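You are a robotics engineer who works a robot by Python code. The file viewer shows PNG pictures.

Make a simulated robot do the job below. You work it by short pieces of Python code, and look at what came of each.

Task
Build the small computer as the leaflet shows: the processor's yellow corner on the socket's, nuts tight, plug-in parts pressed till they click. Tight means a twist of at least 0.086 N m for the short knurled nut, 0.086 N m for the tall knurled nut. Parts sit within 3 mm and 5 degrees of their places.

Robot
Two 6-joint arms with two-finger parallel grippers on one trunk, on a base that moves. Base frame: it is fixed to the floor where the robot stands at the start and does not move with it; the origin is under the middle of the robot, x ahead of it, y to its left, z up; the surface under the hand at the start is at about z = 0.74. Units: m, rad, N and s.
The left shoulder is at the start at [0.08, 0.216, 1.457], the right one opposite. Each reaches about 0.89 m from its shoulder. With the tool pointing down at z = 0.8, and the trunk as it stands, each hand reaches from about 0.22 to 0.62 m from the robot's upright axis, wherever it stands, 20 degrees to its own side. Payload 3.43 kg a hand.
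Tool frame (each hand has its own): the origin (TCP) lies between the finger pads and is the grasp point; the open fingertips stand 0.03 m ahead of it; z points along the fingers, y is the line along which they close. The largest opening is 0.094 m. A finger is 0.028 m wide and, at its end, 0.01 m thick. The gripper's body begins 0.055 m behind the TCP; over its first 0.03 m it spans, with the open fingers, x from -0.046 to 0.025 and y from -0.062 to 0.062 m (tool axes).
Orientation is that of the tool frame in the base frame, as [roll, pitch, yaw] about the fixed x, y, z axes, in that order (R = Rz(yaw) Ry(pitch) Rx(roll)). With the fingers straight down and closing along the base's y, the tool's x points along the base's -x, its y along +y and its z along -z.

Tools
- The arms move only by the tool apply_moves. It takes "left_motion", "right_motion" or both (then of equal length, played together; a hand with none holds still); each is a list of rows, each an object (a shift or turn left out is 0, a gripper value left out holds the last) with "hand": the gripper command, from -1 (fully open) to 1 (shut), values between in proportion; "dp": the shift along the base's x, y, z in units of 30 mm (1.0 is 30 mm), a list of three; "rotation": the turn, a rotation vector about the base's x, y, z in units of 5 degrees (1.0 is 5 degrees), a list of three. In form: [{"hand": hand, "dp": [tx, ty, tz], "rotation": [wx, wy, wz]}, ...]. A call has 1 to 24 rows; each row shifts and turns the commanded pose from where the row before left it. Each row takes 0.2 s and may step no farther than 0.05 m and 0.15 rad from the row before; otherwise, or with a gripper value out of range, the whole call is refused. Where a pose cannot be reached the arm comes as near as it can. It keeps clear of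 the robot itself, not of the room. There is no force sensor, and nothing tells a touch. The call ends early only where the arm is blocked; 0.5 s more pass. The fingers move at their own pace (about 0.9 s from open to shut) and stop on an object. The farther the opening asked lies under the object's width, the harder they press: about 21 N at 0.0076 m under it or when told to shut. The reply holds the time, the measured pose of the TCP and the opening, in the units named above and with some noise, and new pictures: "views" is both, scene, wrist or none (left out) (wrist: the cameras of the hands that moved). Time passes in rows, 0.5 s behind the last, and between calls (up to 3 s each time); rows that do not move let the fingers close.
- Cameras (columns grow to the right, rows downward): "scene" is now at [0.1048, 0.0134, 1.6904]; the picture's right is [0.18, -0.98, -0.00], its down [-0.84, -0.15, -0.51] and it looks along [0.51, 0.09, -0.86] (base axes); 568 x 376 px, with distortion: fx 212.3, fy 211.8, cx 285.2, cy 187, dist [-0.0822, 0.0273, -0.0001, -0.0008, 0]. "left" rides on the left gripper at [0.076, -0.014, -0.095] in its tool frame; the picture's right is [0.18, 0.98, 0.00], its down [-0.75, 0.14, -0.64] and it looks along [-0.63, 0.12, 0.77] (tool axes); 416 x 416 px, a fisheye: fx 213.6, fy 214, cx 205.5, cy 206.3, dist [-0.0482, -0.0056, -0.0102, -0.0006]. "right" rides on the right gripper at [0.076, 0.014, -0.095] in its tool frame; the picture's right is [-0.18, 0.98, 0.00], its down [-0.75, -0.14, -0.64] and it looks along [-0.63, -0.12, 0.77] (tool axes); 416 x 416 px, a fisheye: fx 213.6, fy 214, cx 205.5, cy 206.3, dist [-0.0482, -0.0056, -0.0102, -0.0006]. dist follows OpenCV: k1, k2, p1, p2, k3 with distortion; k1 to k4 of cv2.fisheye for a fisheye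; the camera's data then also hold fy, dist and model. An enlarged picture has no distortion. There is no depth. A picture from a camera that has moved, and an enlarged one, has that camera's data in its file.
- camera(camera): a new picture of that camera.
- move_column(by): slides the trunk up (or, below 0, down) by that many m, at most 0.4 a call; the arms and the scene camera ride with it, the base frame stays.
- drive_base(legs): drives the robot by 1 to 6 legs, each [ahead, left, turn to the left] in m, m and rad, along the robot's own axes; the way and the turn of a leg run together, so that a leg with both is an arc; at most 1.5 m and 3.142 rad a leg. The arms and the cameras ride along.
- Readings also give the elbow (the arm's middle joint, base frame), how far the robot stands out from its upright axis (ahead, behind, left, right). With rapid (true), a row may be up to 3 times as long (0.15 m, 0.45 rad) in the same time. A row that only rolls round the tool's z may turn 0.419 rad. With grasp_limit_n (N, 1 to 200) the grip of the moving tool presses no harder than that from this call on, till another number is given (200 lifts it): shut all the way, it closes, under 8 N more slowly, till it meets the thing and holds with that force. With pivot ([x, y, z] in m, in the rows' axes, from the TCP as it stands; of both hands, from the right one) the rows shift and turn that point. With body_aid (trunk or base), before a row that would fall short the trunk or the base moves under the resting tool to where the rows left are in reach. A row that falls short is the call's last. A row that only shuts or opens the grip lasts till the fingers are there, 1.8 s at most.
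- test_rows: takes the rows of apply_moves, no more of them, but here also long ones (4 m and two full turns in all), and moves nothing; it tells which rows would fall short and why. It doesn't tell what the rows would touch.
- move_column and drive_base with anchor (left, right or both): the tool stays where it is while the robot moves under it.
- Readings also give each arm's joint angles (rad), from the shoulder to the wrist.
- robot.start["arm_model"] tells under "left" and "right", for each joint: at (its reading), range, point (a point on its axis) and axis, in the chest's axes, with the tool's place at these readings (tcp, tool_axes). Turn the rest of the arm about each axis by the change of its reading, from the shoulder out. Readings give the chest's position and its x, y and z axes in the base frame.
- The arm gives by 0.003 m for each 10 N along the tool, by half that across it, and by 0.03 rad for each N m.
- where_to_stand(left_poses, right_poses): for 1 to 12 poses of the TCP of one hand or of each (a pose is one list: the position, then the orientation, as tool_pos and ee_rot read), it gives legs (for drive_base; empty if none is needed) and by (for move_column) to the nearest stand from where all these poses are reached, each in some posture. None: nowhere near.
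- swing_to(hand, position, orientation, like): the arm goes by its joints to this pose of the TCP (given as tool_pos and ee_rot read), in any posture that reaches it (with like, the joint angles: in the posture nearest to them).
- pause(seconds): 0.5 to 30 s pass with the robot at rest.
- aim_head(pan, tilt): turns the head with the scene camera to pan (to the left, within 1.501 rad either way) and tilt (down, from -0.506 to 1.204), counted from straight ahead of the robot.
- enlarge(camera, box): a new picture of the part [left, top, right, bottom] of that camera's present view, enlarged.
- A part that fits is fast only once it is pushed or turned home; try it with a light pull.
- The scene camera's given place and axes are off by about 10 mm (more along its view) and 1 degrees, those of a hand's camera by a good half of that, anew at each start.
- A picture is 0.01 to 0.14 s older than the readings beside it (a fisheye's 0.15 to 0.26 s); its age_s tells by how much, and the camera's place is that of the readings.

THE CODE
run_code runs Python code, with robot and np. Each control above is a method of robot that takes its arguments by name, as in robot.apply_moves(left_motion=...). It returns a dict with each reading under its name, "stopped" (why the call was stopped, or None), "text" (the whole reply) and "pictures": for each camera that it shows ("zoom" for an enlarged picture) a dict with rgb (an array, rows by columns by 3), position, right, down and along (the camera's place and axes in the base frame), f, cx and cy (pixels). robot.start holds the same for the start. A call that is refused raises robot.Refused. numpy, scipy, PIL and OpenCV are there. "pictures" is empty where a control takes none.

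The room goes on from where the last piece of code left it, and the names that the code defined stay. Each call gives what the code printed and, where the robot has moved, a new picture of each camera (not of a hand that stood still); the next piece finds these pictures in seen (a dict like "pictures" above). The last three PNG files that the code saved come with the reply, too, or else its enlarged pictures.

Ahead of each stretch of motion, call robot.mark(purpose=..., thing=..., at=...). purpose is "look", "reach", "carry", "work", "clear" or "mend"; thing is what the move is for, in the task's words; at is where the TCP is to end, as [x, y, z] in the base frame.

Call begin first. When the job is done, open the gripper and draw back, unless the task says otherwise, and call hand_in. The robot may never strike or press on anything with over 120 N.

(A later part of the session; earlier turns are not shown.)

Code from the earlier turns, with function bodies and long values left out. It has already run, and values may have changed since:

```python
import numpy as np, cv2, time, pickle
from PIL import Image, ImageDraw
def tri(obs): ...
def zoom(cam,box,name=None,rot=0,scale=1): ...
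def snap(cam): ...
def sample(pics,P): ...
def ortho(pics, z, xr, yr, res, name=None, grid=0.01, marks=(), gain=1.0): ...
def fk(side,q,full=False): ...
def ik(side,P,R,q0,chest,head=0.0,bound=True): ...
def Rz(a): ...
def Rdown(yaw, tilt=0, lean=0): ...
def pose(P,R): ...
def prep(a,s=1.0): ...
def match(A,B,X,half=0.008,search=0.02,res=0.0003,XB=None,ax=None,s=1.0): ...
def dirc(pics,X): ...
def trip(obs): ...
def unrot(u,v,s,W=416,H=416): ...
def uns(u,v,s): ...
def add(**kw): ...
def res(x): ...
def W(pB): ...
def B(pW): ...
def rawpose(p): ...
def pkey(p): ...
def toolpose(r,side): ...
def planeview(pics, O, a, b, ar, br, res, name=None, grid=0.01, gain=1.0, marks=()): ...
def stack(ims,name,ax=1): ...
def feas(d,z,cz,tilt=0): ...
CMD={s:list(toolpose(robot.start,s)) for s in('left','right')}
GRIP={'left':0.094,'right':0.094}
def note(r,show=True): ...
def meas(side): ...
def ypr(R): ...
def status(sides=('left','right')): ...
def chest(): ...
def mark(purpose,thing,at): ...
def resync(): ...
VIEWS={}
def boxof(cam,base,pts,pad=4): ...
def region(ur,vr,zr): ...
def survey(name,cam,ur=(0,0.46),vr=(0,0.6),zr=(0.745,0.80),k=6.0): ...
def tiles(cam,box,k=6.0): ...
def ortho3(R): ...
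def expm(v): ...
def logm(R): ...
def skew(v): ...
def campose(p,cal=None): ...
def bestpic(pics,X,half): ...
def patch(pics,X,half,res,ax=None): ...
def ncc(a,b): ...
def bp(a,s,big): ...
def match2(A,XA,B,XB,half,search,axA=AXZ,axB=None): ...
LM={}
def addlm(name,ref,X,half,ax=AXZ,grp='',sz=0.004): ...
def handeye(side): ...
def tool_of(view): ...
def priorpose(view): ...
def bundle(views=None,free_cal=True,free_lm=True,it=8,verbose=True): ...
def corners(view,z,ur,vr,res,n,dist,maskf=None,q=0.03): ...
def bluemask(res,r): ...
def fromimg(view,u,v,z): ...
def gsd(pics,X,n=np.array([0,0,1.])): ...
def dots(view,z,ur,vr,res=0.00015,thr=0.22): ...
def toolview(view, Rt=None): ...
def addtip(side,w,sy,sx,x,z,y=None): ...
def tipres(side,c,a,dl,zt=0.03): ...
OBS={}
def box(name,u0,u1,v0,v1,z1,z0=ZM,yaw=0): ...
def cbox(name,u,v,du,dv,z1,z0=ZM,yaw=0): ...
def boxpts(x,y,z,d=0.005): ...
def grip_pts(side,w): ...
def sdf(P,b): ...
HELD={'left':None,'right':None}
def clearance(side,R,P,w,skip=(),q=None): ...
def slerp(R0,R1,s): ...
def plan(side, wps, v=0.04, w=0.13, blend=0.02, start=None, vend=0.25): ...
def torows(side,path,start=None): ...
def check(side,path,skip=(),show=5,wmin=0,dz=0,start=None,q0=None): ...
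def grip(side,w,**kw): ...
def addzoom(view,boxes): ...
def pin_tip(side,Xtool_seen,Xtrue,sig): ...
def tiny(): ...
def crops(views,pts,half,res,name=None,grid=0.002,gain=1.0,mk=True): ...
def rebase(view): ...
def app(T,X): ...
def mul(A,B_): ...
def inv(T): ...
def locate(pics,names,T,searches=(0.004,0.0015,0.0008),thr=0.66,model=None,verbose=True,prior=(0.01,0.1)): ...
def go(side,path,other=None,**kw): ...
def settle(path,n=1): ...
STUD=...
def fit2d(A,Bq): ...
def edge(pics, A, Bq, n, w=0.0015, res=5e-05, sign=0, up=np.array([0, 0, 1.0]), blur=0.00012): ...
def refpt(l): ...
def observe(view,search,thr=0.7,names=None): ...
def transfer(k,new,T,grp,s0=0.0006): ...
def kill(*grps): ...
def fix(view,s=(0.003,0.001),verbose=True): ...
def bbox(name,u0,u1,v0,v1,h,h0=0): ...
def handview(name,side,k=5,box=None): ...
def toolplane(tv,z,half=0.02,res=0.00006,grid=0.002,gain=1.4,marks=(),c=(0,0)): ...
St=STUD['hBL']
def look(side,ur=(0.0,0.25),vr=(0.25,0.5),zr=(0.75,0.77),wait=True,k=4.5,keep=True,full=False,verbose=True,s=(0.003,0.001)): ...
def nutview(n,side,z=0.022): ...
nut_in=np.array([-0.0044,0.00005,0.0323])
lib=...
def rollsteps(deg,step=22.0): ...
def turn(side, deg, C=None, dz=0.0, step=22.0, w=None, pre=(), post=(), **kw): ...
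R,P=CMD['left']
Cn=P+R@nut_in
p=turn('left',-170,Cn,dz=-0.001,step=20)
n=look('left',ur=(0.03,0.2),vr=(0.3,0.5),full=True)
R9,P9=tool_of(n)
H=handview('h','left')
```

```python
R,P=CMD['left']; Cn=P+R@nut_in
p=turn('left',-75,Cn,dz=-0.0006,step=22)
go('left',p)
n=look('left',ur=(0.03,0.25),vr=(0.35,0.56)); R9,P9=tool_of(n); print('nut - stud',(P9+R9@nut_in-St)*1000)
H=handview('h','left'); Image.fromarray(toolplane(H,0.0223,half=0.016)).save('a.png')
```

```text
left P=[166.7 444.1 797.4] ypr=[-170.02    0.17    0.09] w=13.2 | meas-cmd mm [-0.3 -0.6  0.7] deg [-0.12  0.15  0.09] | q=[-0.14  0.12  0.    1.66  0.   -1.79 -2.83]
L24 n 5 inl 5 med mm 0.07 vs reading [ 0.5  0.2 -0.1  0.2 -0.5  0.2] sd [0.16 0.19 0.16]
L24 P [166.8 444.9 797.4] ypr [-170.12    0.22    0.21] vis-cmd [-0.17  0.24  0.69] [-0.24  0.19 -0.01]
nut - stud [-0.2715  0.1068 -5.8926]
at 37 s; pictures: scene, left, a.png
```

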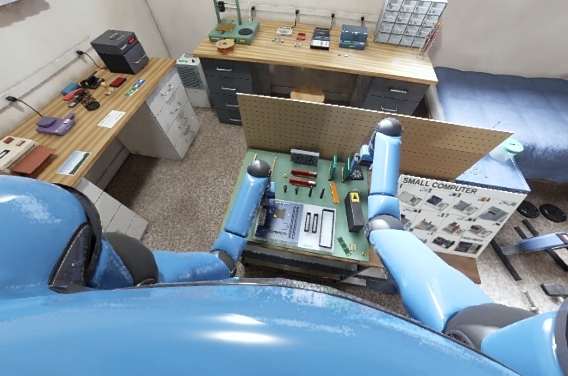

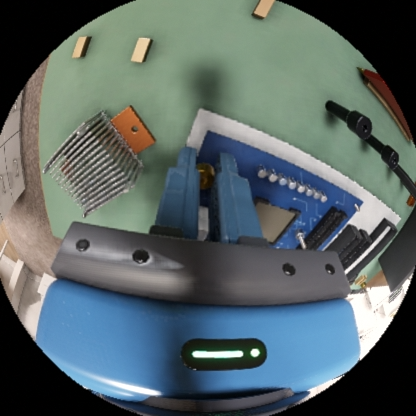

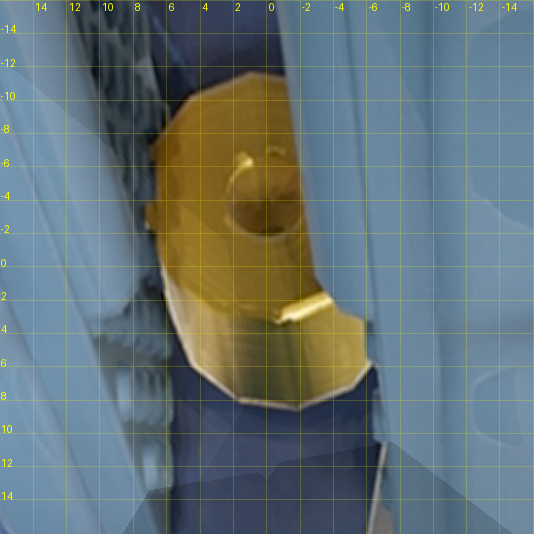

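```python
HELD['left']=None
R,P=CMD['left']; Pc=np.r_[St[:2]+[0.0001,-0.0001],P[2]+0.0003]
a=np.cumsum(rollsteps(322)); R0=Rdown(ypr(R)[0])
path=[(P,R,0.0205)]+[(P+(Pc-P)*min(1,(i+1)/3),Rz(x)@R0,0.0205) for i,x in enumerate(a)]
check('left',path,skip=['studhBL'])
go('left',path)
n=look('left',ur=(0.03,0.25),vr=(0.3,0.5),full=True); R9,P9=tool_of(n); print('tool - stud',(P9-St)*1000)
H=handview('h','left'); 
stack([toolplane(H,0.0223,half=0.016),crops([n],[[St[0],St[1],0.775]],0.016,0.00006)[0]],'a.png')
```

```text
rows 17 unreached [] q end [-0.14  0.11  0.    1.68  0.   -1.79  2.79] min q4 1.66 min q6 -1.79
 clear: ['f+/board 3.7@0', 'f+/io 3.7@11', 'f-/io 3.7@6', 'f-/board 3.7@1', 'f+/caps 9.8@3']
left P=[161.7 444.7 796.2] ypr=[152.1   -0.17  -0.09] w=20.1 | meas-cmd mm [-1.   0.9 -0.8] deg [-0.   -0.19  0.21] | q=[-0.14  0.11  0.    1.68 -0.   -1.78  2.8 ]
scene [ -0.86   1.58 -16.54  -3.84   9.54  -6.03] +- [0.75 0.75 0.76 0.81 0.89 0.95]
left [ 0.03  4.31  2.71 -0.78  2.44  6.24] +- [0.16 0.19 0.2  0.59 0.86 0.91]
right [ 3.61  0.82  0.22 -2.41  5.09 -8.78] +- [0.24 0.35 0.31 1.26 1.14 1.12]
L24 n 5 inl 5 med mm 0.04 vs reading [ 0.3  0.1 -0.1  0.2 -0.4 -0.2] sd [0.23 0.27 0.22]
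L25 n 18 inl 18 med mm 0.05 vs reading [ 1.2 -0.2  0.5 -0.1 -0.9  1. ] sd [0.19 0.22 0.19]
L25 P [163.1 444.1 796.6] ypr [152.07  -0.18  -0.16] vis-cmd [ 0.4   0.33 -0.39] [ 0.06 -0.23  0.18]
tool - stud [ 0.4957  0.2288 25.6119]
at 42 s; pictures: scene, left, a.png
```

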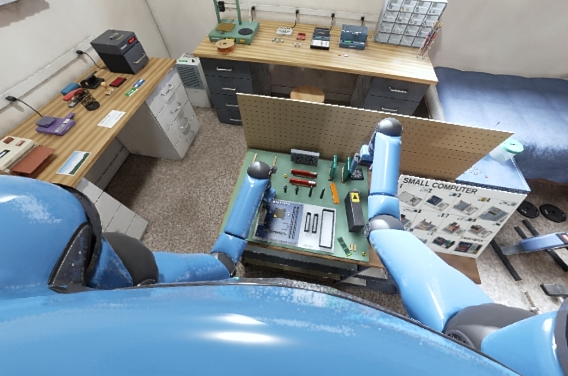

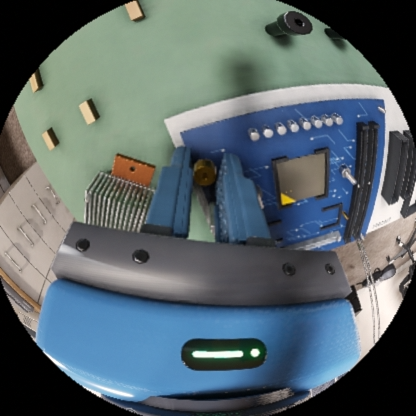

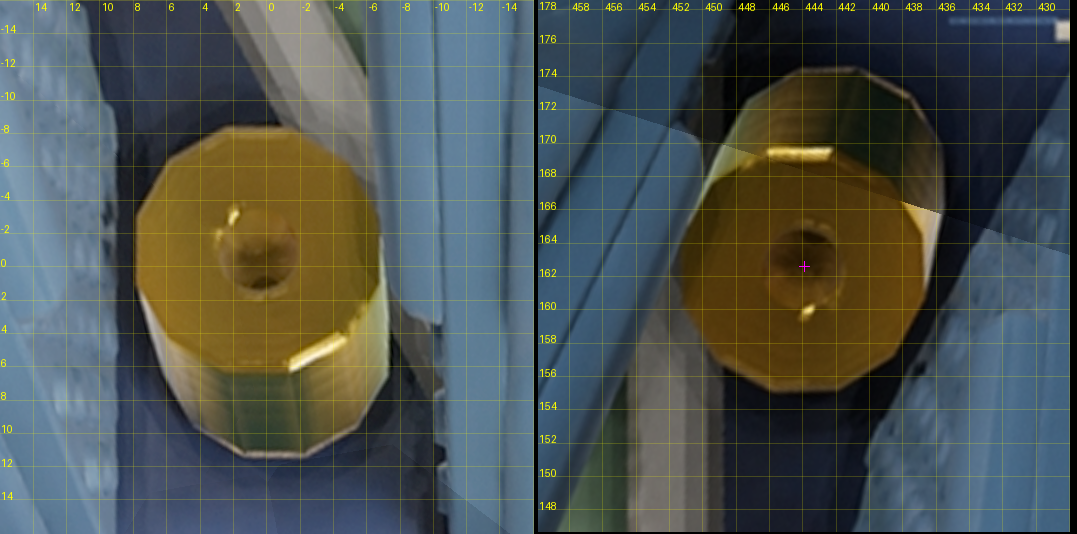

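```python
R,P=CMD['left']; CMD['left']=[R,P]
go('left',[(P+[-0.0003,-0.0002,0.0003],R,0.0205)]+[(P+[-0.0003,-0.0002,0.0003],R,0.0)]) if False else grip('left',0.0)
H0=handview('h0','left')
go('left',turn('left',-322,dz=-0.0018))
n=look('left',ur=(0.03,0.25),vr=(0.35,0.56)); R9,P9=tool_of(n); print('tool - stud',(P9-St)*1000)
H=handview('h','left'); 
stack([toolplane(H0,0.0215,half=0.013),toolplane(H,0.0215,half=0.013),crops([n],[[St[0],St[1],0.773]],0.013,0.00006)[0]],'a.png')
```

```text
left P=[162.8 443.3 797.3] ypr=[151.93  -0.23  -0.03] w=13.6 | meas-cmd mm [ 0.1 -0.5  0.3] deg [-0.08 -0.22  0.04] | q=[-0.14  0.11  0.    1.68  0.   -1.78  2.79]
left P=[163.  443.8 797.4] ypr=[-169.85   -0.     -0.03] w=13.4 | meas-cmd mm [0.3 0.  2.2] deg [0.03 0.01 0.26] | q=[-0.14  0.11  0.    1.67 -0.   -1.78 -2.82]
L26 n 5 inl 5 med mm 0.05 vs reading [ 0.5  0.2 -0.2  0.4 -0.3  1.7] sd [0.17 0.19 0.17]
L26 P [163.1 444.1 796.7] ypr [-170.18   -0.03   -0.01] vis-cmd [0.4  0.32 1.52] [ 0.01 -0.03 -0.07]
tool - stud [ 0.5015  0.2213 25.7157]
at 47 s; pictures: scene, left, a.png
```

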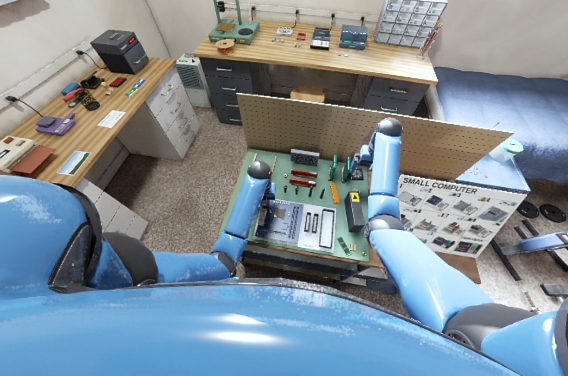

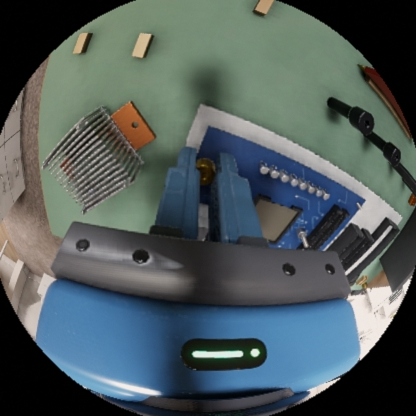

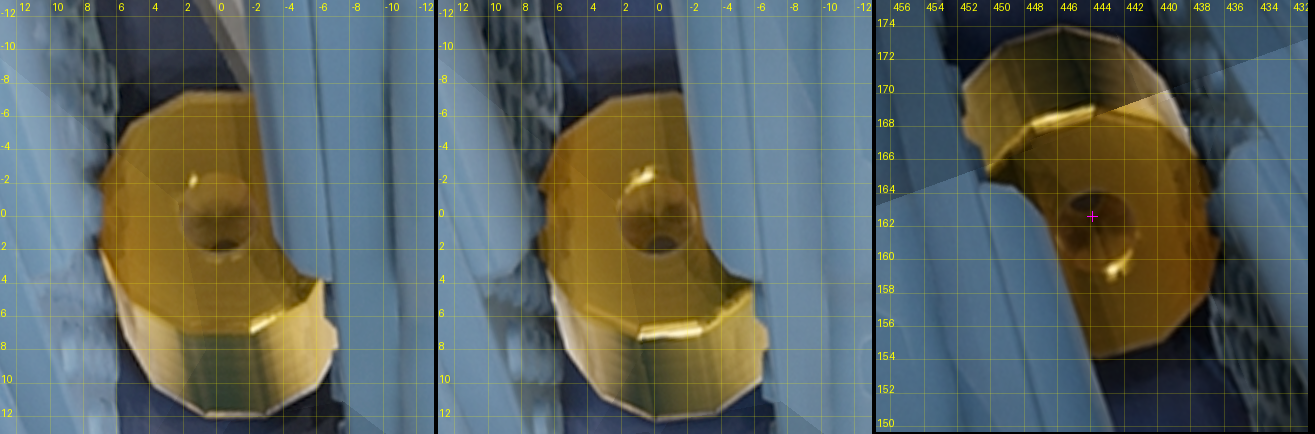

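```python
def overlay(pics,C,half,res,circles=(),polys=(),gain=1.5,grid=0):
    a=ortho(pics,C[2],(C[0]-half,C[0]+half),(C[1]-half,C[1]+half),res,grid=grid,gain=gain); im=Image.fromarray(a); d=ImageDraw.Draw(im,'RGBA'); R,t=campose(pics[0])
    def px(X):
        X=np.asarray(X); Y=t+(X-t)*((C[2]-t[2])/(X[...,2]-t[2]))[...,None]; return [((C[1]+half-y)/res,(C[0]+half-x)/res) for x,y in Y[:,:2]]
    an=np.linspace(0,6.2832,49)
    for c,r,col in circles: d.line(px(np.asarray(c)+r*np.c_[np.cos(an),np.sin(an),0*an]),fill=col+(200,))
    for Pq,col in polys: d.line(px(np.array(Pq,float)),fill=col+(220,))
    return np.array(im)
RED=(255,0,0);CY=(0,255,255);MG=(255,0,255)
ims=[overlay(VIEWS[v],np.r_[St[:2],0.766],0.014,0.00008,[(np.r_[St[:2],0.763],0.0075,RED),(np.r_[St[:2],0.773],0.0075,CY)],gain=1.9) for v in('L22','L24','L25','L26')]
stack(ims,'a.png')
for v in('L22','L23','L24','L25','L26'): print(v,tool_of(v)[1]*1000,[k for k in LM if v in LM[k]['obs']][:8])
```

```text
L22 [161.1745 440.3403 799.2297] ['nutB', 'tallL', 'bmb1', 'bmb2', 'bmb4', 'bmb7', 'bmb8', 'bmb9']
L23 [163.0203 448.149  797.799 ] ['blkL', 'bmb9', 'bmb16']
L24 [166.5279 444.9101 797.4042] ['blkL', 'bmb1', 'bmb2', 'bmb8', 'bmb10']
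L25 [163.0957 444.1288 796.6119] ['txF', 'blkL', 'tallL', 'bmb0', 'bmb1', 'bmb2', 'bmb8', 'bmb9']
L26 [163.1015 444.1213 796.7157] ['blkL', 'bmb1', 'bmb2', 'bmb8', 'bmb10']
at 47 s; pictures: a.png
```

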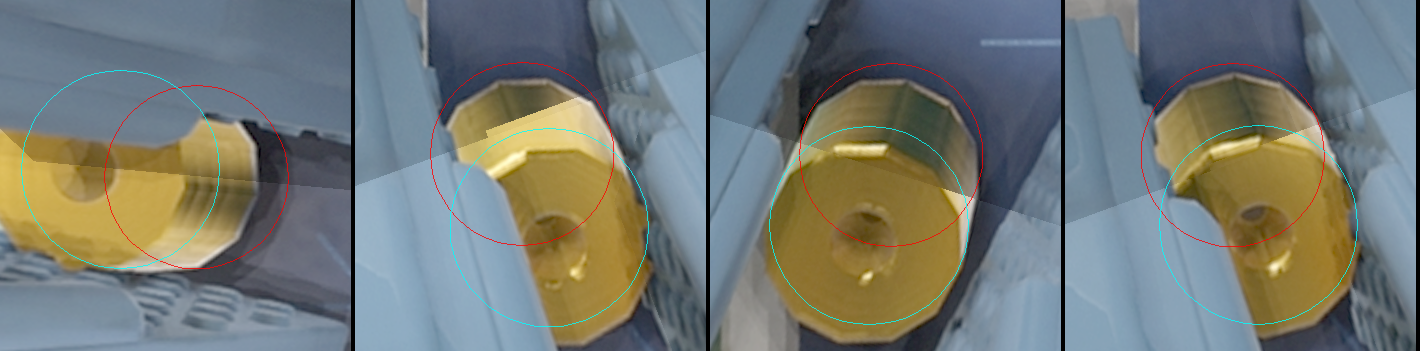

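```python
lib=r'''
def stroke(side,C,z,y0,y1,wopen=0.0205,dz=None,pitch=0.001,off=0.0,step=22.0):
    # open, roll back to yaw y0, shut, turn clockwise to yaw y1 (unwrapped yaws); off: nut's x in the tool frame
    R,P=CMD[side]; ya=YAW[side]; a=np.cumsum(rollsteps(y0-ya,step)); path=[(P,R,wopen)]
    def at(y,zz): Rr=Rdown(y); return np.r_[C[:2],zz]-Rr[:,0]*off,Rr
    d0=P-at(ya,z)[0]
    for i,x in enumerate(a):
        Pp,Rr=at(ya+x,z); path.append((Pp+d0*max(0,1-(i+1)/min(3,len(a))),Rr,wopen))
    path.append((path[-1][0],path[-1][1],0.0))
    dz=pitch*(y1-y0)/360 if dz is None else dz; p2=[]
    for x in np.cumsum(rollsteps(y1-y0,step)):
        Pp,Rr=at(y0+x,z+dz*x/(y1-y0)); p2.append((Pp,Rr,0.0))
    return path,p2
YAW={}
def dostroke(side,C,z,y0,y1,**kw):
    a,b=stroke(side,C,z,y0,y1,**kw)
    if len(a)+len(b)<=24: r=go(side,a+b)
    else:
        r=go(side,a)
        if not r.get('stopped'): r=go(side,b)
    YAW[side]=y1; return r
def nutpic(v,C,h=0.010,zb=0.763,r=0.0075,gain=1.9):
    return overlay(VIEWS[v],np.r_[C[:2],zb+0.003],0.014,0.00008,[(np.r_[C[:2],zb],r,RED),(np.r_[C[:2],zb+h],r,CY)],gain=gain)
'''
open('lib15.py','w').write(lib); exec(lib)
YAW['left']=-170.1; Cs=St+[-0.0003,-0.0003,0]
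dostroke('left',Cs,0.7968,152,-170)
n=look('left',ur=(0.1,0.25),vr=(0.38,0.52)); H=handview('h','left')
stack([nutpic('L26',St),nutpic(n,St),toolplane(H,0.023,half=0.013,res=0.00008)],'a.png')
```

```text
left P=[162.5 444.  797.9] ypr=[152.1   -0.11   0.09] w=13.7 | meas-cmd mm [0.2 0.4 1.1] deg [-0.13 -0.06  0.1 ] | q=[-0.14  0.11  0.    1.68  0.   -1.78  2.8 ]
left P=[162.6 444.  797.2] ypr=[-169.62    0.17    0.15] w=13.2 | meas-cmd mm [0.3 0.4 1.3] deg [-0.18  0.14  0.38] | q=[-0.14  0.11  0.    1.67  0.   -1.78 -2.82]
L27 n 5 inl 5 med mm 0.03 vs reading [ 0.9 -0.1 -0.3 -0.1 -0.3 -0. ] sd [0.15 0.18 0.15]
L27 P [162.5 444.2 796.7] ypr [-169.62    0.17    0.2 ] vis-cmd [0.22 0.58 0.79] [-0.23  0.13  0.38]
at 56 s; pictures: scene, a.png
```

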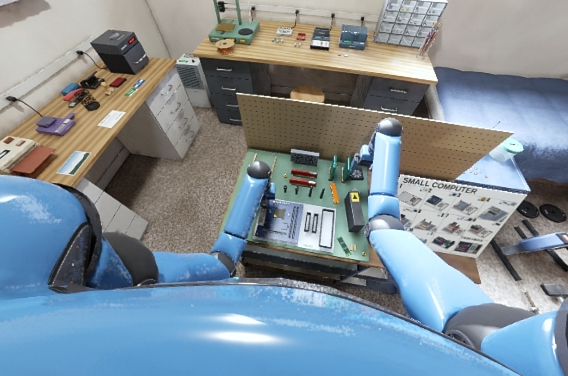

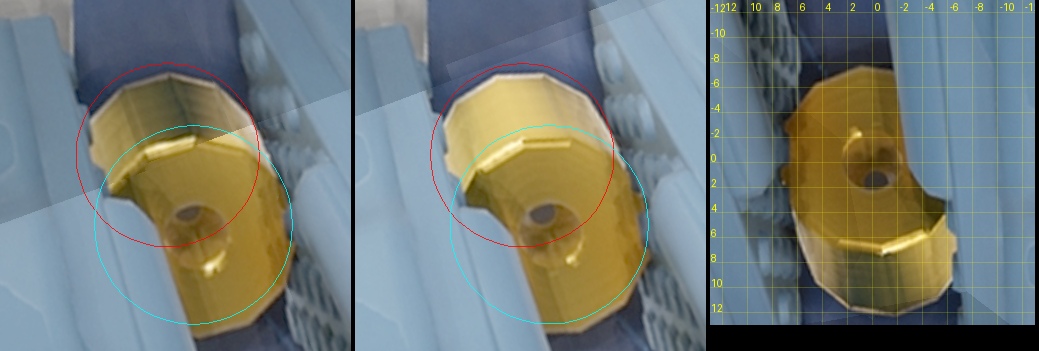

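```python
n0=n
go('left',turn('left',-8.5)); YAW['left']=-178.5
n=look('left',ur=(0.1,0.25),vr=(0.38,0.52)); H1=handview('h1','left')
stack([overlay(VIEWS[v],np.r_[St[:2],0.7735],0.011,0.00005,gain=1.9) for v in(n0,n)]+[toolplane(H1,0.023,half=0.011,res=0.00005)],'a.png')
```

```text
left P=[162.5 444.  797.1] ypr=[-178.22   -0.      0.15] w=13.2 | meas-cmd mm [0.2 0.4 1.2] deg [-0.15 -0.    0.28] | q=[-0.14  0.11  0.    1.67  0.   -1.78 -2.97]
L28 n 7 inl 7 med mm 0.04 vs reading [ 0.7  0.1 -0.5  0.4 -0.7  1.1] sd [0.16 0.18 0.15]
L28 P [162.6 444.1 796.6] ypr [-178.16    0.12    0.09] vis-cmd [0.29 0.47 0.71] [-0.1   0.12  0.34]
at 57 s; pictures: scene, left, a.png
```

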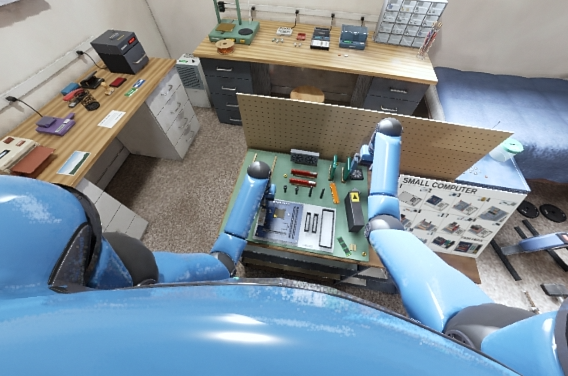

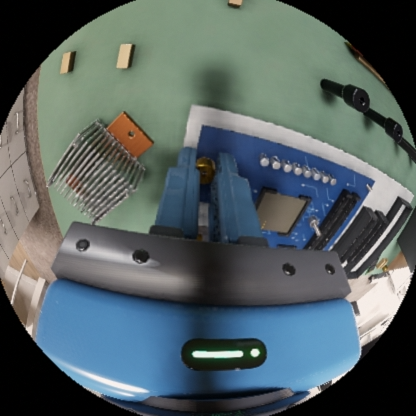

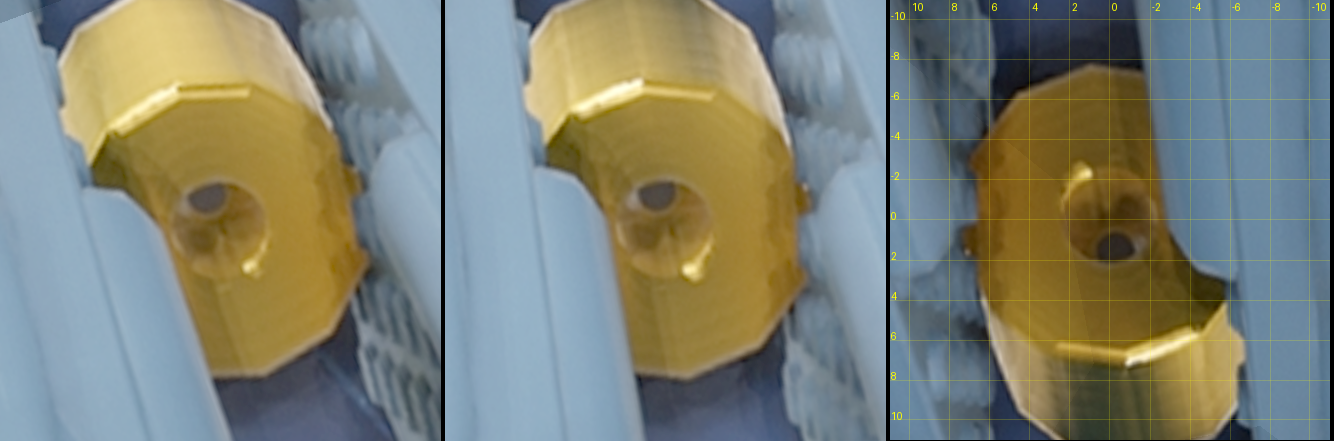

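```python
lib=r'''
def phase(pics,C,r=0.0072,show=False):
    # facet phase (deg, mod 30) of the nut's top rim, and its centre, in the pictures' frame
    R,t=campose(pics[0]); res=0.00004; a=patch(pics,C,0.0095,res).astype(np.float32); a=np.log(a+15)
    a=cv2.GaussianBlur(a,(0,0),2.0); gx=cv2.Sobel(a,cv2.CV_32F,1,0); gy=cv2.Sobel(a,cv2.CV_32F,0,1)
    Jxx=(gx*gx).sum(-1);Jyy=(gy*gy).sum(-1);Jxy=(gx*gy).sum(-1); m=np.sqrt(Jxx+Jyy); th=0.5*np.arctan2(2*Jxy,Jxx-Jyy)
    n=a.shape[0]; y,x=np.mgrid[:n,:n]; x=(x-n//2)*res; y=(y-n//2)*res; rr=np.hypot(x,y); ph=np.arctan2(y,x)
    d=np.asarray(C)-t; va=np.arctan2(-d[0],-d[1])
    k=(rr>0.0058)&(rr<0.0088)&(np.abs(np.sin(th-ph))<0.45)&(np.abs(np.cos(ph-va))>0.72)
    z=(m[k]**1.5*np.exp(12j*th[k])).sum()/(m[k]**1.5).sum()
    return (-np.degrees(np.angle(z))/12)%30,abs(z)
def endcheck(side,C,ztop,deg=-12,ur=None,vr=None,Cp=None):
    ur=ur or (C[0]-0.07,C[0]+0.07); vr=vr or (C[1]-0.07,C[1]+0.07)
    n0=look(side,ur,vr,verbose=False); go(side,turn(side,deg,Cp)); YAW[side]+=deg; n1=look(side,ur,vr,verbose=False)
    X=np.r_[C[:2],ztop]; p0,p1=phase(VIEWS[n0],X),phase(VIEWS[n1],X)
    print('facet phase',np.round(p0,2),np.round(p1,2),'turned %.1f of %.1f'%((p1[0]-p0[0]+22)%30-22,deg))
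    stack([overlay(VIEWS[v],X,0.011,0.00006,[(X,0.0003,RED)],gain=1.9) for v in(n0,n1)],'a.png'); return n0,n1
'''
open('lib16.py','w').write(lib); exec(lib)
print([np.round(phase(VIEWS[v],np.r_[St[:2],0.774]),2) for v in('L27','L28')])
dostroke('left',Cs,0.7962,158,-164,pitch=0.0007)
n0,n=endcheck('left',St,0.7733)
```

```text
[array([2.11, 0.49], dtype=float32), array([22.69,  0.4 ], dtype=float32)]
left P=[162.3 443.3 797.8] ypr=[158.41  -0.06   0.09] w=14.3 | meas-cmd mm [ 0.  -0.3  1.6] deg [-0.11 -0.02  0.41] | q=[-0.14  0.11  0.    1.67  0.   -1.78  2.9 ]
left P=[162.2 444.6 795.8] ypr=[-163.49    0.11    0.03] w=14.3 | meas-cmd mm [-0.1  1.   0.2] deg [-0.06  0.1   0.51] | q=[-0.14  0.11  0.    1.67  0.   -1.78 -2.72]
L29 P [162.9 444.3 795.5] ypr [-163.58    0.19    0.19] vis-cmd [ 0.65  0.68 -0.05] [-0.24  0.13  0.42]
left P=[162.2 444.4 795.8] ypr=[-175.64   -0.     -0.03] w=14.3 | meas-cmd mm [-0.1  0.8  0.2] deg [0.03 0.   0.36] | q=[-0.14  0.11  0.    1.67  0.   -1.78 -2.92]
L30 P [162.8 443.9 795.3] ypr [-175.64    0.02   -0.01] vis-cmd [ 0.45  0.28 -0.3 ] [0.01 0.02 0.36]
facet phase [1.85 0.49] [19.96  0.46] turned -11.9 of -12.0
at 68 s; pictures: scene, a.png
```

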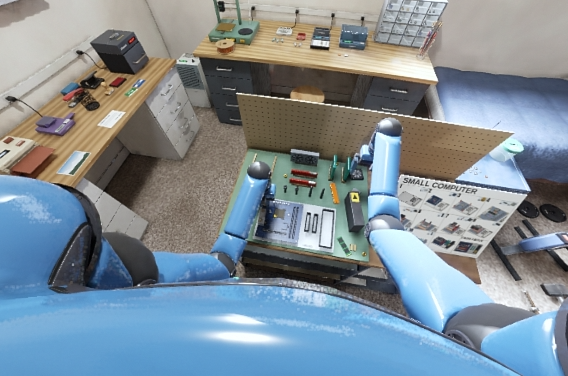

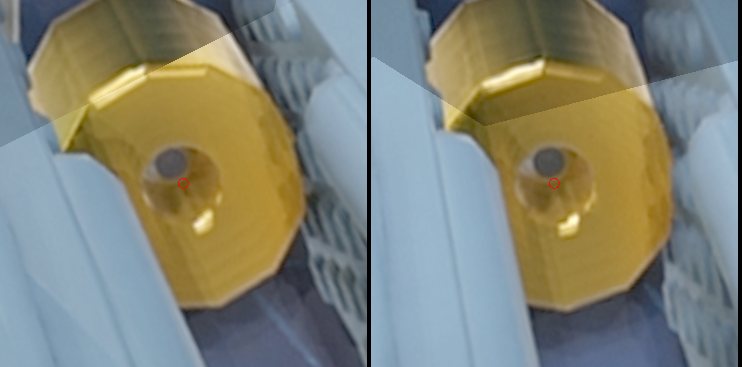

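```python
dostroke('left',Cs,0.7957,158,-164,pitch=0.0005)
n0,n=endcheck('left',St,0.7730)
```

```text
left P=[161.9 443.9 797.4] ypr=[158.41  -0.23  -0.21] w=13.3 | meas-cmd mm [-0.4  0.3  1.7] deg [ 0.11 -0.29  0.41] | q=[-0.14  0.11  0.    1.68 -0.   -1.78  2.91]
left P=[163.8 444.9 796.9] ypr=[-163.66   -0.34    0.15] w=14.2 | meas-cmd mm [1.5 1.3 1.6] deg [-0.05 -0.37  0.34] | q=[-0.14  0.11  0.    1.68 -0.   -1.78 -2.72]
L31 P [163.6 444.4 795.9] ypr [-163.68   -0.29    0.1 ] vis-cmd [1.25 0.79 0.66] [-0.01 -0.31  0.32]
left P=[163.4 444.7 796.8] ypr=[-175.75   -0.46    0.15] w=14.1 | meas-cmd mm [1.1 1.1 1.5] deg [-0.12 -0.47  0.25] | q=[-0.14  0.11  0.    1.68  0.   -1.78 -2.93]
L32 P [163.  444.1 795.8] ypr [-175.81   -0.41    0.25] vis-cmd [0.67 0.49 0.54] [-0.22 -0.43  0.18]
facet phase [27.71  0.51] [28.01  0.46] turned 0.3 of -12.0
at 78 s; pictures: scene, a.png
```

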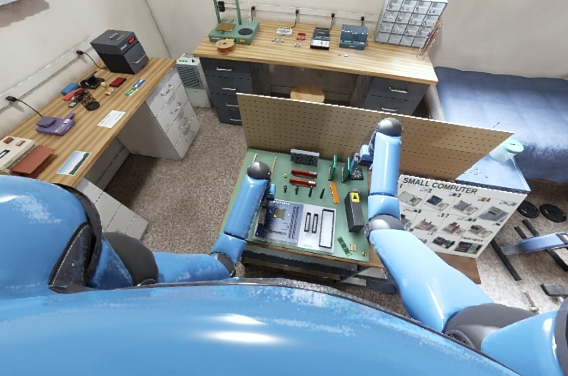

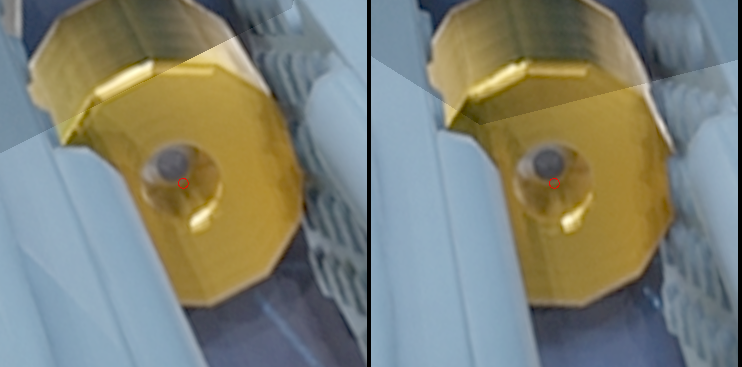

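```python
for v in ['L21','L22','L23','L24','L26','L27','L28','L29','L30','L31','L32']:
    for p in VIEWS[v]: p['loose']=1.5
cbox('nBL',*St[:2],0.0145,0.0145,0.7735); del OBS['studhBL']
box('rail1',0.298,0.435,0.446,0.456,0.757); box('rail2',0.298,0.435,0.54,0.55,0.757)
NB=np.r_[LM['nutB']['X'][:2],0.757]; print(NB)
R,P=CMD['left']; Rg=Rdown(-90); Pg=np.r_[NB[:2],0.7492+0.03]
mark('clear','short knurled nut',P+[0,0,0.04])
p0=[(P,R,0.022)]; GRIP['left']=0.022
p=p0+settle(plan('left',[dict(P=P+[0,0,0.036],v=0.02,b=0.012),dict(P=Pg+[-0.01,0.012,0.055],R=Rg,w=0.024,b=0.02),dict(P=Pg+[0,0,0.018],v=0.018)],w=0.14))
check('left',p); print(sorted([(round(d*1000,1),k) for k,d in clearance('left',Rg,Pg,0.024).items()])[:6])
mark('reach','short knurled nut',Pg)
go('left',p)
n=look('left',ur=(0.15,0.42),vr=(0.25,0.5),zr=(0.75,0.78))
crops([n],[NB],0.018,0.00006,'a.png',grid=0.002);
```

```text
[0.328  0.3835 0.757 ]
rows 18 unreached [] q end [-0.21  0.68  0.    0.8   0.   -1.48 -1.37] min q4 0.80 min q6 -1.88
 clear: ['f+/board 2.3@0', 'f-/board 2.9@0', 'f-/nBL 3.0@0', 'f+/nBL 3.5@0', 'f+/ramB 9.5@16']
[(np.float64(2.2), ('f+', 'table')), (np.float64(2.2), ('f-', 'table')), (np.float64(4.7), ('f-', 'nutB')), (np.float64(4.8), ('f+', 'nutB')), (np.float64(9.5), ('f+', 'ramB')), (np.float64(9.6), ('f-', 'ramF'))]
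left P=[329.5 386.7 798.5] ypr=[-89.69  -0.17  -0.09] w=23.9 | meas-cmd mm [1.4 3.2 1.3] deg [0.17 0.09 0.31] | q=[-0.2   0.67  0.    0.82 -0.   -1.49 -1.36]
L33 n 8 inl 8 med mm 0.07 vs reading [ 1.1 -0.5 -0.1 -0.3 -0.1  0.1] sd [0.25 0.2  0.26]
L33 P [328.8 386.  798.6] ypr [-89.71  -0.07   0.01] vis-cmd [0.8  2.45 1.43] [ 0.07 -0.01  0.29]
at 82 s; pictures: scene, left, a.png
```

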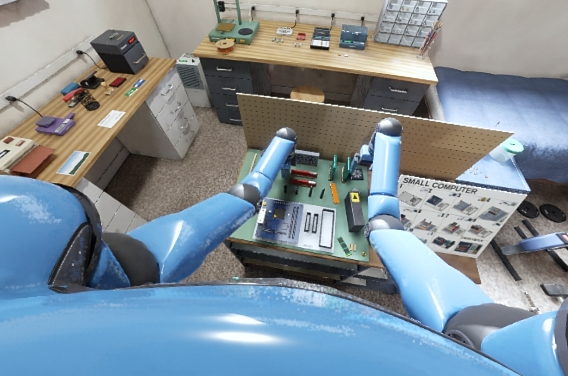

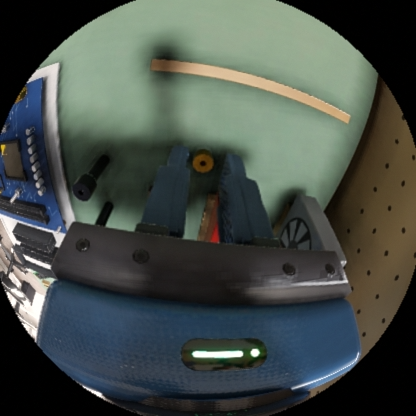

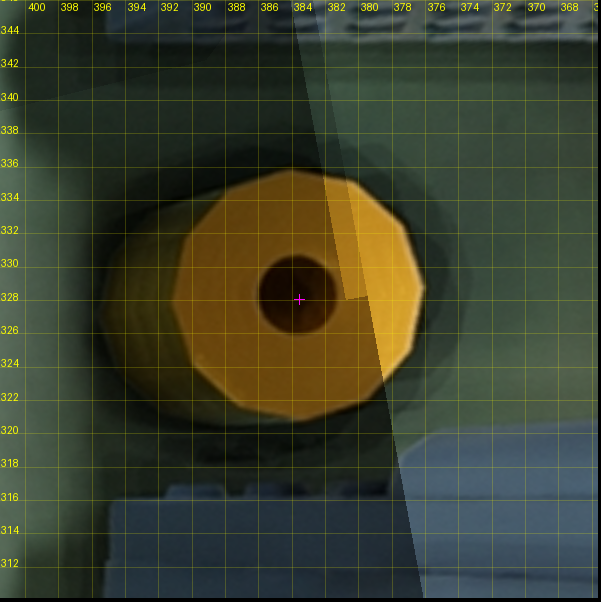

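```python
rebase(n); NB=np.array([0.3283,0.3836,0.757]); Pg=np.r_[NB[:2],0.7795]
p=plan('left',[dict(P=Pg+[0,0,0.010],R=Rg,v=0.008,b=0.003),dict(P=Pg,v=0.008)]); p.append((Pg,Rg,0.0))
go('left',p); kill('nutB'); del OBS['nutB']
n=look('left',ur=(0.15,0.42),vr=(0.25,0.5),zr=(0.75,0.78))
H=handview('h','left'); zt=tool_of(n)[1][2]-0.757; print(zt); Image.fromarray(toolplane(H,zt,half=0.012,res=0.00005)).save('a.png')
```

```text
rebase left P [328.8 386.  798.6] ypr [-89.71  -0.07   0.01] shift mm [0.8 2.4 1.4] deg [ 0.07 -0.01  0.29]
left P=[328.1 380.5 779. ] ypr=[-90.21  -0.23  -0.03] w=12.9 | meas-cmd mm [-0.2 -3.1 -0.5] deg [ 0.23  0.03 -0.21] | q=[-0.21  0.7   0.    0.71 -0.   -1.41 -1.37]
L34 n 4 inl 4 med mm 0.08 vs reading [ 0.9  0.1 -0.1 -0.1 -0.3  0.1] sd [0.3  0.19 0.26]
L34 P [328.5 382.5 779. ] ypr [-90.22  -0.13  -0.05] vis-cmd [ 0.19 -1.06 -0.45] [ 0.13  0.05 -0.22]
0.022049124870902603
at 85 s; pictures: scene, left, a.png
```

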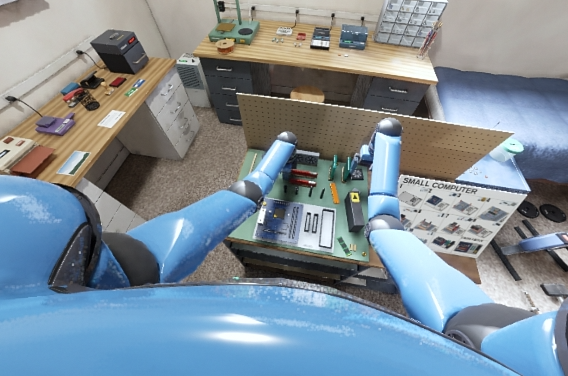

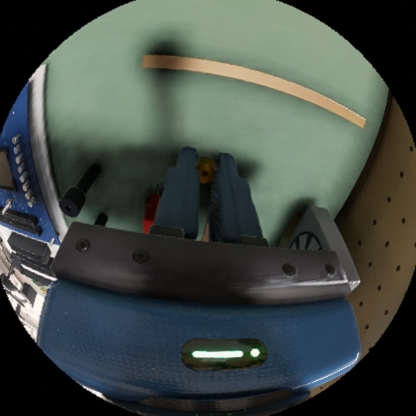

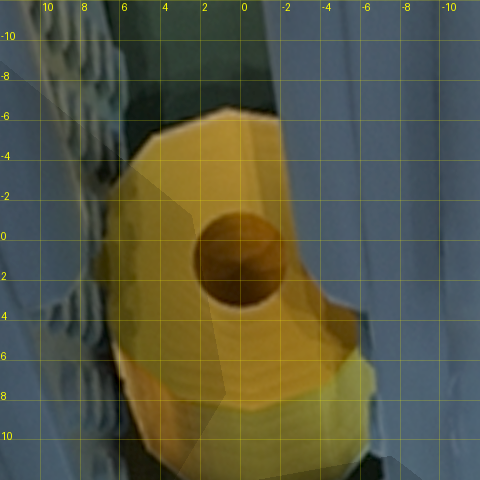

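```python
lib=r'''
def yawpath(side,wps,y0,**kw):
    # like plan, for an upright tool with unwrapped yaws: wps carry 'y'
    out=[]; P0=CMD[side][1]; y=y0
    for x in wps:
        y1=x.get('y',y); k=int(np.ceil(abs(y1-y)/100)) or 1; P1=np.asarray(x.get('P',P0),float)
        for i in range(1,k+1):
            d={a:b for a,b in x.items() if a not in('y','w') or (a=='w' and i==k)}; d.update(P=P0+(P1-P0)*i/k,R=Rdown(y+(y1-y)*i/k))
            if i<k: d['b']=0.0
            out.append(d)
        P0,y=P1,y1
    YAW[side+'_next']=y
    return plan(side,out,**kw)
def upright(side):
    R,P=CMD[side]; return ypr(R)[0]
'''
open('lib17.py','w').write(lib); exec(lib)
rebase(n); nut_in=np.array([0.00095,0,0.032]); St=STUD['hFL']
HELD['left']=boxpts((-0.005,0.005),(-0.005,0.005),(-0.01,0))+nut_in
R,P=CMD['left']; Pt=St+[0,0,0.003]-Rdown(154)@nut_in
p=yawpath('left',[dict(P=P+[0,0.003,0.03],y=-90,v=0.02,b=0.012),dict(P=[0.27,0.405,0.84],y=-50,b=0.02),dict(P=[Pt[0]+0.008,Pt[1]-0.004,0.838],y=140,b=0.015),dict(P=Pt,y=154,v=0.012)],-90,w=0.3,v=0.035)
p=settle(p); check('left',p,wmin=0.0135)
mark('carry','short knurled nut',Pt-[0,0,0.009])
try: go('left',p)
except robot.Refused as ex: print('refused',ex)
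tiny()
```

```text
rebase left P [328.5 382.5 779. ] ypr [-90.22  -0.13  -0.05] shift mm [ 0.2 -1.1 -0.5] deg [ 0.13  0.05 -0.22]
rows 21 unreached [] q end [-0.21 -0.25  0.    2.07  0.   -1.83  2.9 ] min q4 0.74 min q6 -1.94
 clear: ['held/studhFL 3.0@19', 'held/table 4.3@0', 'f+/table 6.3@0', 'f-/table 6.3@0', 'held/post1 6.3@14']
refused row 3 steps farther than a row can; nothing moved
at 85 s; pictures: scene, t.png
```

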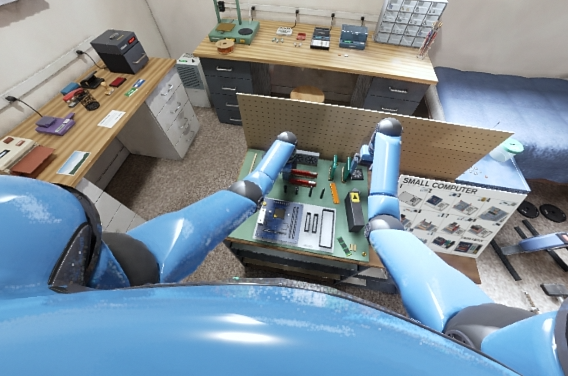

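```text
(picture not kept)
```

```python
p=yawpath('left',[dict(P=P+[0,0.003,0.03],y=-75,v=0.02,b=0.012),dict(P=[0.27,0.405,0.84],y=-25,b=0.02),dict(P=[Pt[0]+0.008,Pt[1]-0.004,0.84],y=135,b=0.015),dict(P=Pt,y=154,v=0.012)],-90,w=0.147,v=0.035)
p=settle(p); check('left',p,wmin=0.0135)
go('left',p); YAW['left']=154
n=look('left',ur=(-0.01,0.2),vr=(0.28,0.52)); R9,P9=tool_of(n); print('nut - stud',(P9+R9@nut_in-St)*1000)
H=handview('h','left'); Image.fromarray(toolplane(H,0.022,half=0.014,res=0.00007)).save('a.png')
```

```text
rows 33 unreached [] q end [-0.21 -0.25  0.    2.07  0.   -1.83  2.9 ] min q4 0.73 min q6 -1.95
 clear: ['held/studhFL 3.0@31', 'f+/studhFL 6.5@31', 'f-/studhFL 6.5@31', 'held/table 7.4@0', 'held/post1 8.0@24']
left P=[ 28.5 444.  806.5] ypr=[154.17   0.11   0.03] w=13.2 | meas-cmd mm [ 0.1 -0.1  0.5] deg [0.02 0.12 0.17] | q=[-0.22 -0.25  0.    2.08  0.   -1.83  2.91]
L35 n 21 inl 21 med mm 0.05 vs reading [-0.3 -0.5 -0.9  0.9 -0.3 -0.6] sd [0.13 0.11 0.12]
L35 P [ 28.6 443.3 806.1] ypr [154.07   0.03  -0.07] vis-cmd [ 0.15 -0.83  0.08] [ 0.08 -0.    0.07]
nut - stud [ 0.1557 -0.7866  3.0807]
at 93 s; pictures: scene, left, a.png
```

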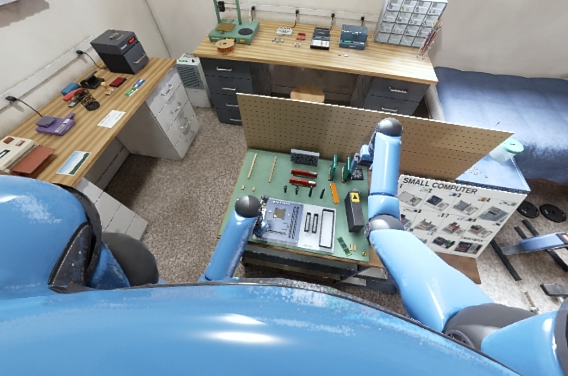

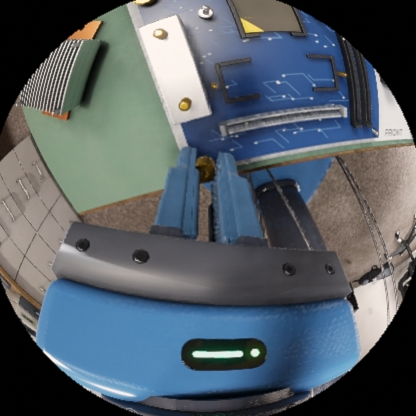

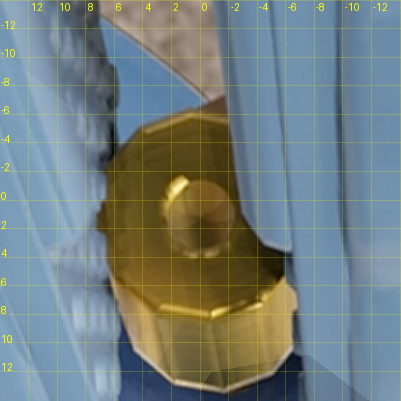

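```python
rebase(n); nut_in=np.array([0.001,0,0.032])
R,P=CMD['left']; Rt=Rdown(154); Pt=St+[0,-0.0002,-0.0063]-Rt@nut_in
p=plan('left',[dict(P=Pt+[0,0,0.0073],R=Rt,v=0.003,b=0.0005),dict(P=Pt,v=0.004)]); go('left',p)
mark('work','short knurled nut',Pt)
p=turn('left',-333,Pt+Rt@nut_in,dz=-0.0006); check('left',p,wmin=0.0145,skip=['studhFL'])
go('left',p); YAW['left']=-179; HELD['left']=None
n=look('left',ur=(-0.01,0.15),vr=(0.33,0.5)); R9,P9=tool_of(n); print('nut - stud',(P9+R9@nut_in-St)*1000)
H=handview('h','left'); stack([toolplane(H,0.022,half=0.014,res=0.00008),nutpic(n,St)],'a.png')
```

```text
rebase left P [ 28.6 443.3 806.1] ypr [154.07   0.03  -0.07] shift mm [ 0.2 -0.8  0.1] deg [ 0.08 -0.    0.07]
left P=[ 26.4 444.6 797.8] ypr=[154.05   0.11  -0.03] w=13.2 | meas-cmd mm [-2.   0.7  1.1] deg [0.08 0.09 0.05] | q=[-0.21 -0.25  0.    2.05  0.   -1.8   2.9 ]
rows 17 unreached [] q end [-0.22 -0.25  0.    2.05  0.   -1.8  -2.91] min q4 2.04 min q6 -1.80
 clear: ['held/board 1.1@16', 'f+/slotG 1.4@12', 'f-/slotG 1.4@7', 'f+/board 3.1@16', 'f-/board 3.1@16']
left P=[ 26.3 444.1 797. ] ypr=[-178.9     0.11    0.03] w=13.2 | meas-cmd mm [-2.   0.6  0.9] deg [-0.04  0.11  0.1 ] | q=[-0.21 -0.25  0.    2.05  0.   -1.8  -2.91]
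L36 n 21 inl 21 med mm 0.05 vs reading [ 1.6 -0.4 -0.2  0.3 -2.  -1.8] sd [0.13 0.1  0.12]
L36 P [ 28.3 443.8 796.9] ypr [-178.9     0.09    0.03] vis-cmd [0.01 0.33 0.79] [-0.03  0.09  0.1 ]
nut - stud [-0.0371  0.1134 -6.1084]
at 98 s; pictures: scene, left, a.png
```

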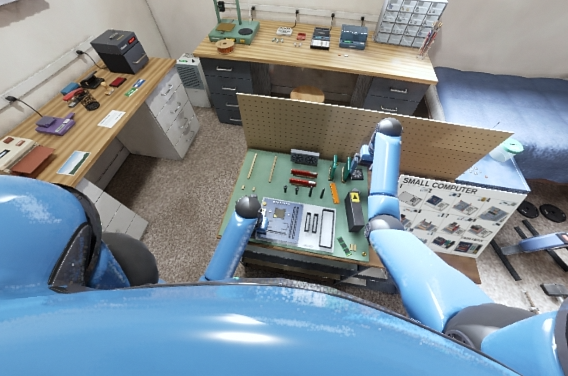

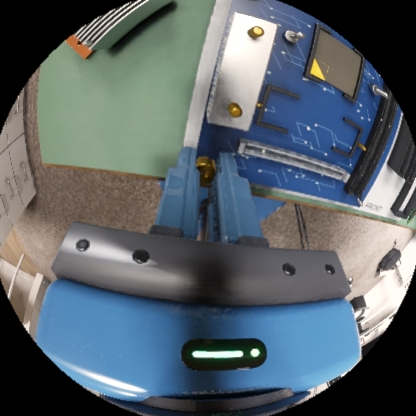

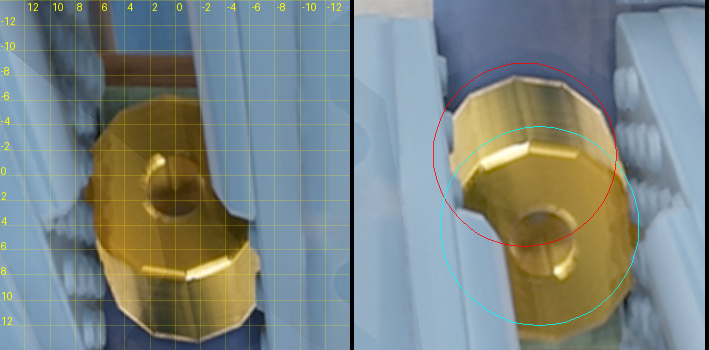

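```python
Cs=St+[-0.0001,-0.0003,0]
a,b=stroke('left',Cs,0.7965,155,-179,wopen=0.0182,pitch=0.0007); check('left',a,skip=['studhFL'])
for z,y1 in((0.7965,-179),(0.7962,-179),(0.7958,-167)):
    r=dostroke('left',Cs,z,155,y1,wopen=0.0182,pitch=0.0007)
    if r.get('stopped'): break
n0,n=endcheck('left',St,0.7730,ur=(0,0.12),vr=(0.34,0.48))
```

```text
rows 19 unreached [] q end [-0.22 -0.25  0.    2.05  0.   -1.8   2.92] min q4 2.05 min q6 -1.80
 clear: ['f+/slotG 0.5@5', 'f-/slotG 0.9@10', 'f+/board 3.1@0', 'f-/board 3.2@1', 'f+/io 9.7@4']
left P=[ 29.3 443.5 796.4] ypr=[155.31  -0.06   0.09] w=13.8 | meas-cmd mm [ 0.1  0.1 -0.1] deg [-0.11 -0.01  0.31] | q=[-0.22 -0.25  0.    2.05  0.   -1.8   2.92]
left P=[ 28.3 443.4 796.7] ypr=[-178.73   -0.23   -0.15] w=13.8 | meas-cmd mm [-0.9  0.   0.8] deg [ 0.15 -0.23  0.27] | q=[-0.22 -0.25  0.    2.05 -0.   -1.8  -2.9 ]
left P=[ 27.9 443.2 796.9] ypr=[155.14   0.34  -0.03] w=13.7 | meas-cmd mm [-1.3 -0.2  0.7] deg [0.18 0.3  0.14] | q=[-0.22 -0.25  0.    2.05 -0.   -1.81  2.92]
left P=[ 29.3 443.9 796.6] ypr=[-178.67   -0.06   -0.15] w=13.5 | meas-cmd mm [0.1 0.5 1. ] deg [ 0.15 -0.05  0.33] | q=[-0.22 -0.25  0.    2.05 -0.   -1.8  -2.9 ]
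left P=[ 29.2 444.8 797.2] ypr=[154.91   0.17   0.15] w=13.3 | meas-cmd mm [0.  1.4 1.4] deg [-0.06  0.22 -0.09] | q=[-0.22 -0.25  0.    2.05  0.   -1.8   2.92]
left P=[ 28.2 443.6 796.7] ypr=[-166.36   -0.17   -0.03] w=13.3 | meas-cmd mm [-1.   0.2  1.5] deg [ 0.07 -0.16  0.64] | q=[-0.22 -0.25  0.    2.05 -0.   -1.8  -2.69]
L37 P [ 29.4 443.8 797.3] ypr [-166.67    0.02   -0.21] vis-cmd [0.21 0.39 2.14] [0.2  0.07 0.33]
left P=[ 28.1 443.7 796.7] ypr=[-178.73   -0.     -0.03] w=13.3 | meas-cmd mm [-1.1  0.3  1.5] deg [0.03 0.   0.27] | q=[-0.22 -0.25  0.    2.05 -0.   -1.8  -2.9 ]
L38 P [ 29.1 443.7 796.8] ypr [-178.97   -0.01   -0.11] vis-cmd [-0.12  0.34  1.66] [ 0.11 -0.01  0.03]
facet phase [7.07 0.5 ] [23.68  0.48] turned -13.4 of -12.0
at 126 s; pictures: scene, a.png
```

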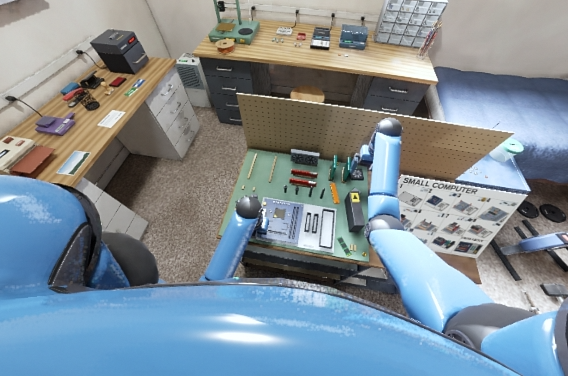

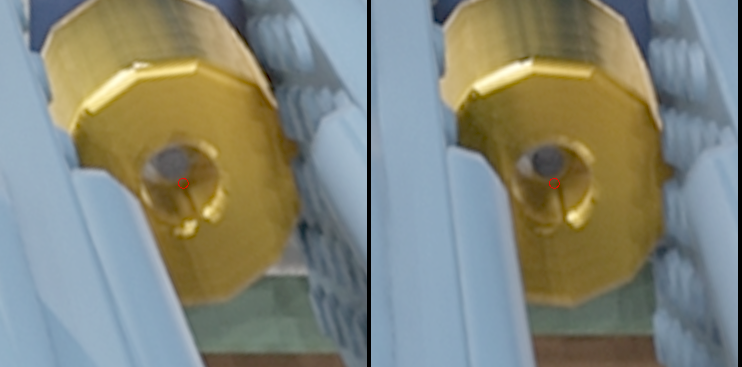

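```python
dostroke('left',Cs,0.7957,50,-167,wopen=0.0182,pitch=0.0002)
n0,n=endcheck('left',St,0.7730,ur=(0,0.12),vr=(0.34,0.48))
```

```text
left P=[ 28.  442.3 797.9] ypr=[49.72  0.06  0.26] w=13.3 | meas-cmd mm [-1.2 -1.1  2.2] deg [ 0.21  0.16 -0.28] | q=[-0.22 -0.25  0.    2.05 -0.   -1.81  1.09]
left P=[ 28.2 443.2 797.8] ypr=[-166.93    0.17   -0.03] w=14.1 | meas-cmd mm [-1.  -0.2  2.2] deg [-0.01  0.18  0.07] | q=[-0.22 -0.25  0.    2.05  0.   -1.81 -2.7 ]
L39 P [ 28.2 443.4 797.5] ypr [-167.17    0.21   -0.08] vis-cmd [-0.96  0.05  1.94] [ 0.03  0.22 -0.17]
left P=[ 28.2 443.3 798. ] ypr=[-179.02    0.4    -0.32] w=13.5 | meas-cmd mm [-1.  -0.1  2.4] deg [ 0.31  0.41 -0.02] | q=[-0.22 -0.25  0.    2.05 -0.   -1.81 -2.9 ]
L40 P [ 28.  443.7 797.6] ypr [-179.41   -0.17   -0.13] vis-cmd [-1.22  0.31  1.98] [ 0.13 -0.16 -0.41]
facet phase [0.22 0.5 ] [29.46  0.49] turned -0.8 of -12.0
at 135 s; pictures: scene, a.png
```

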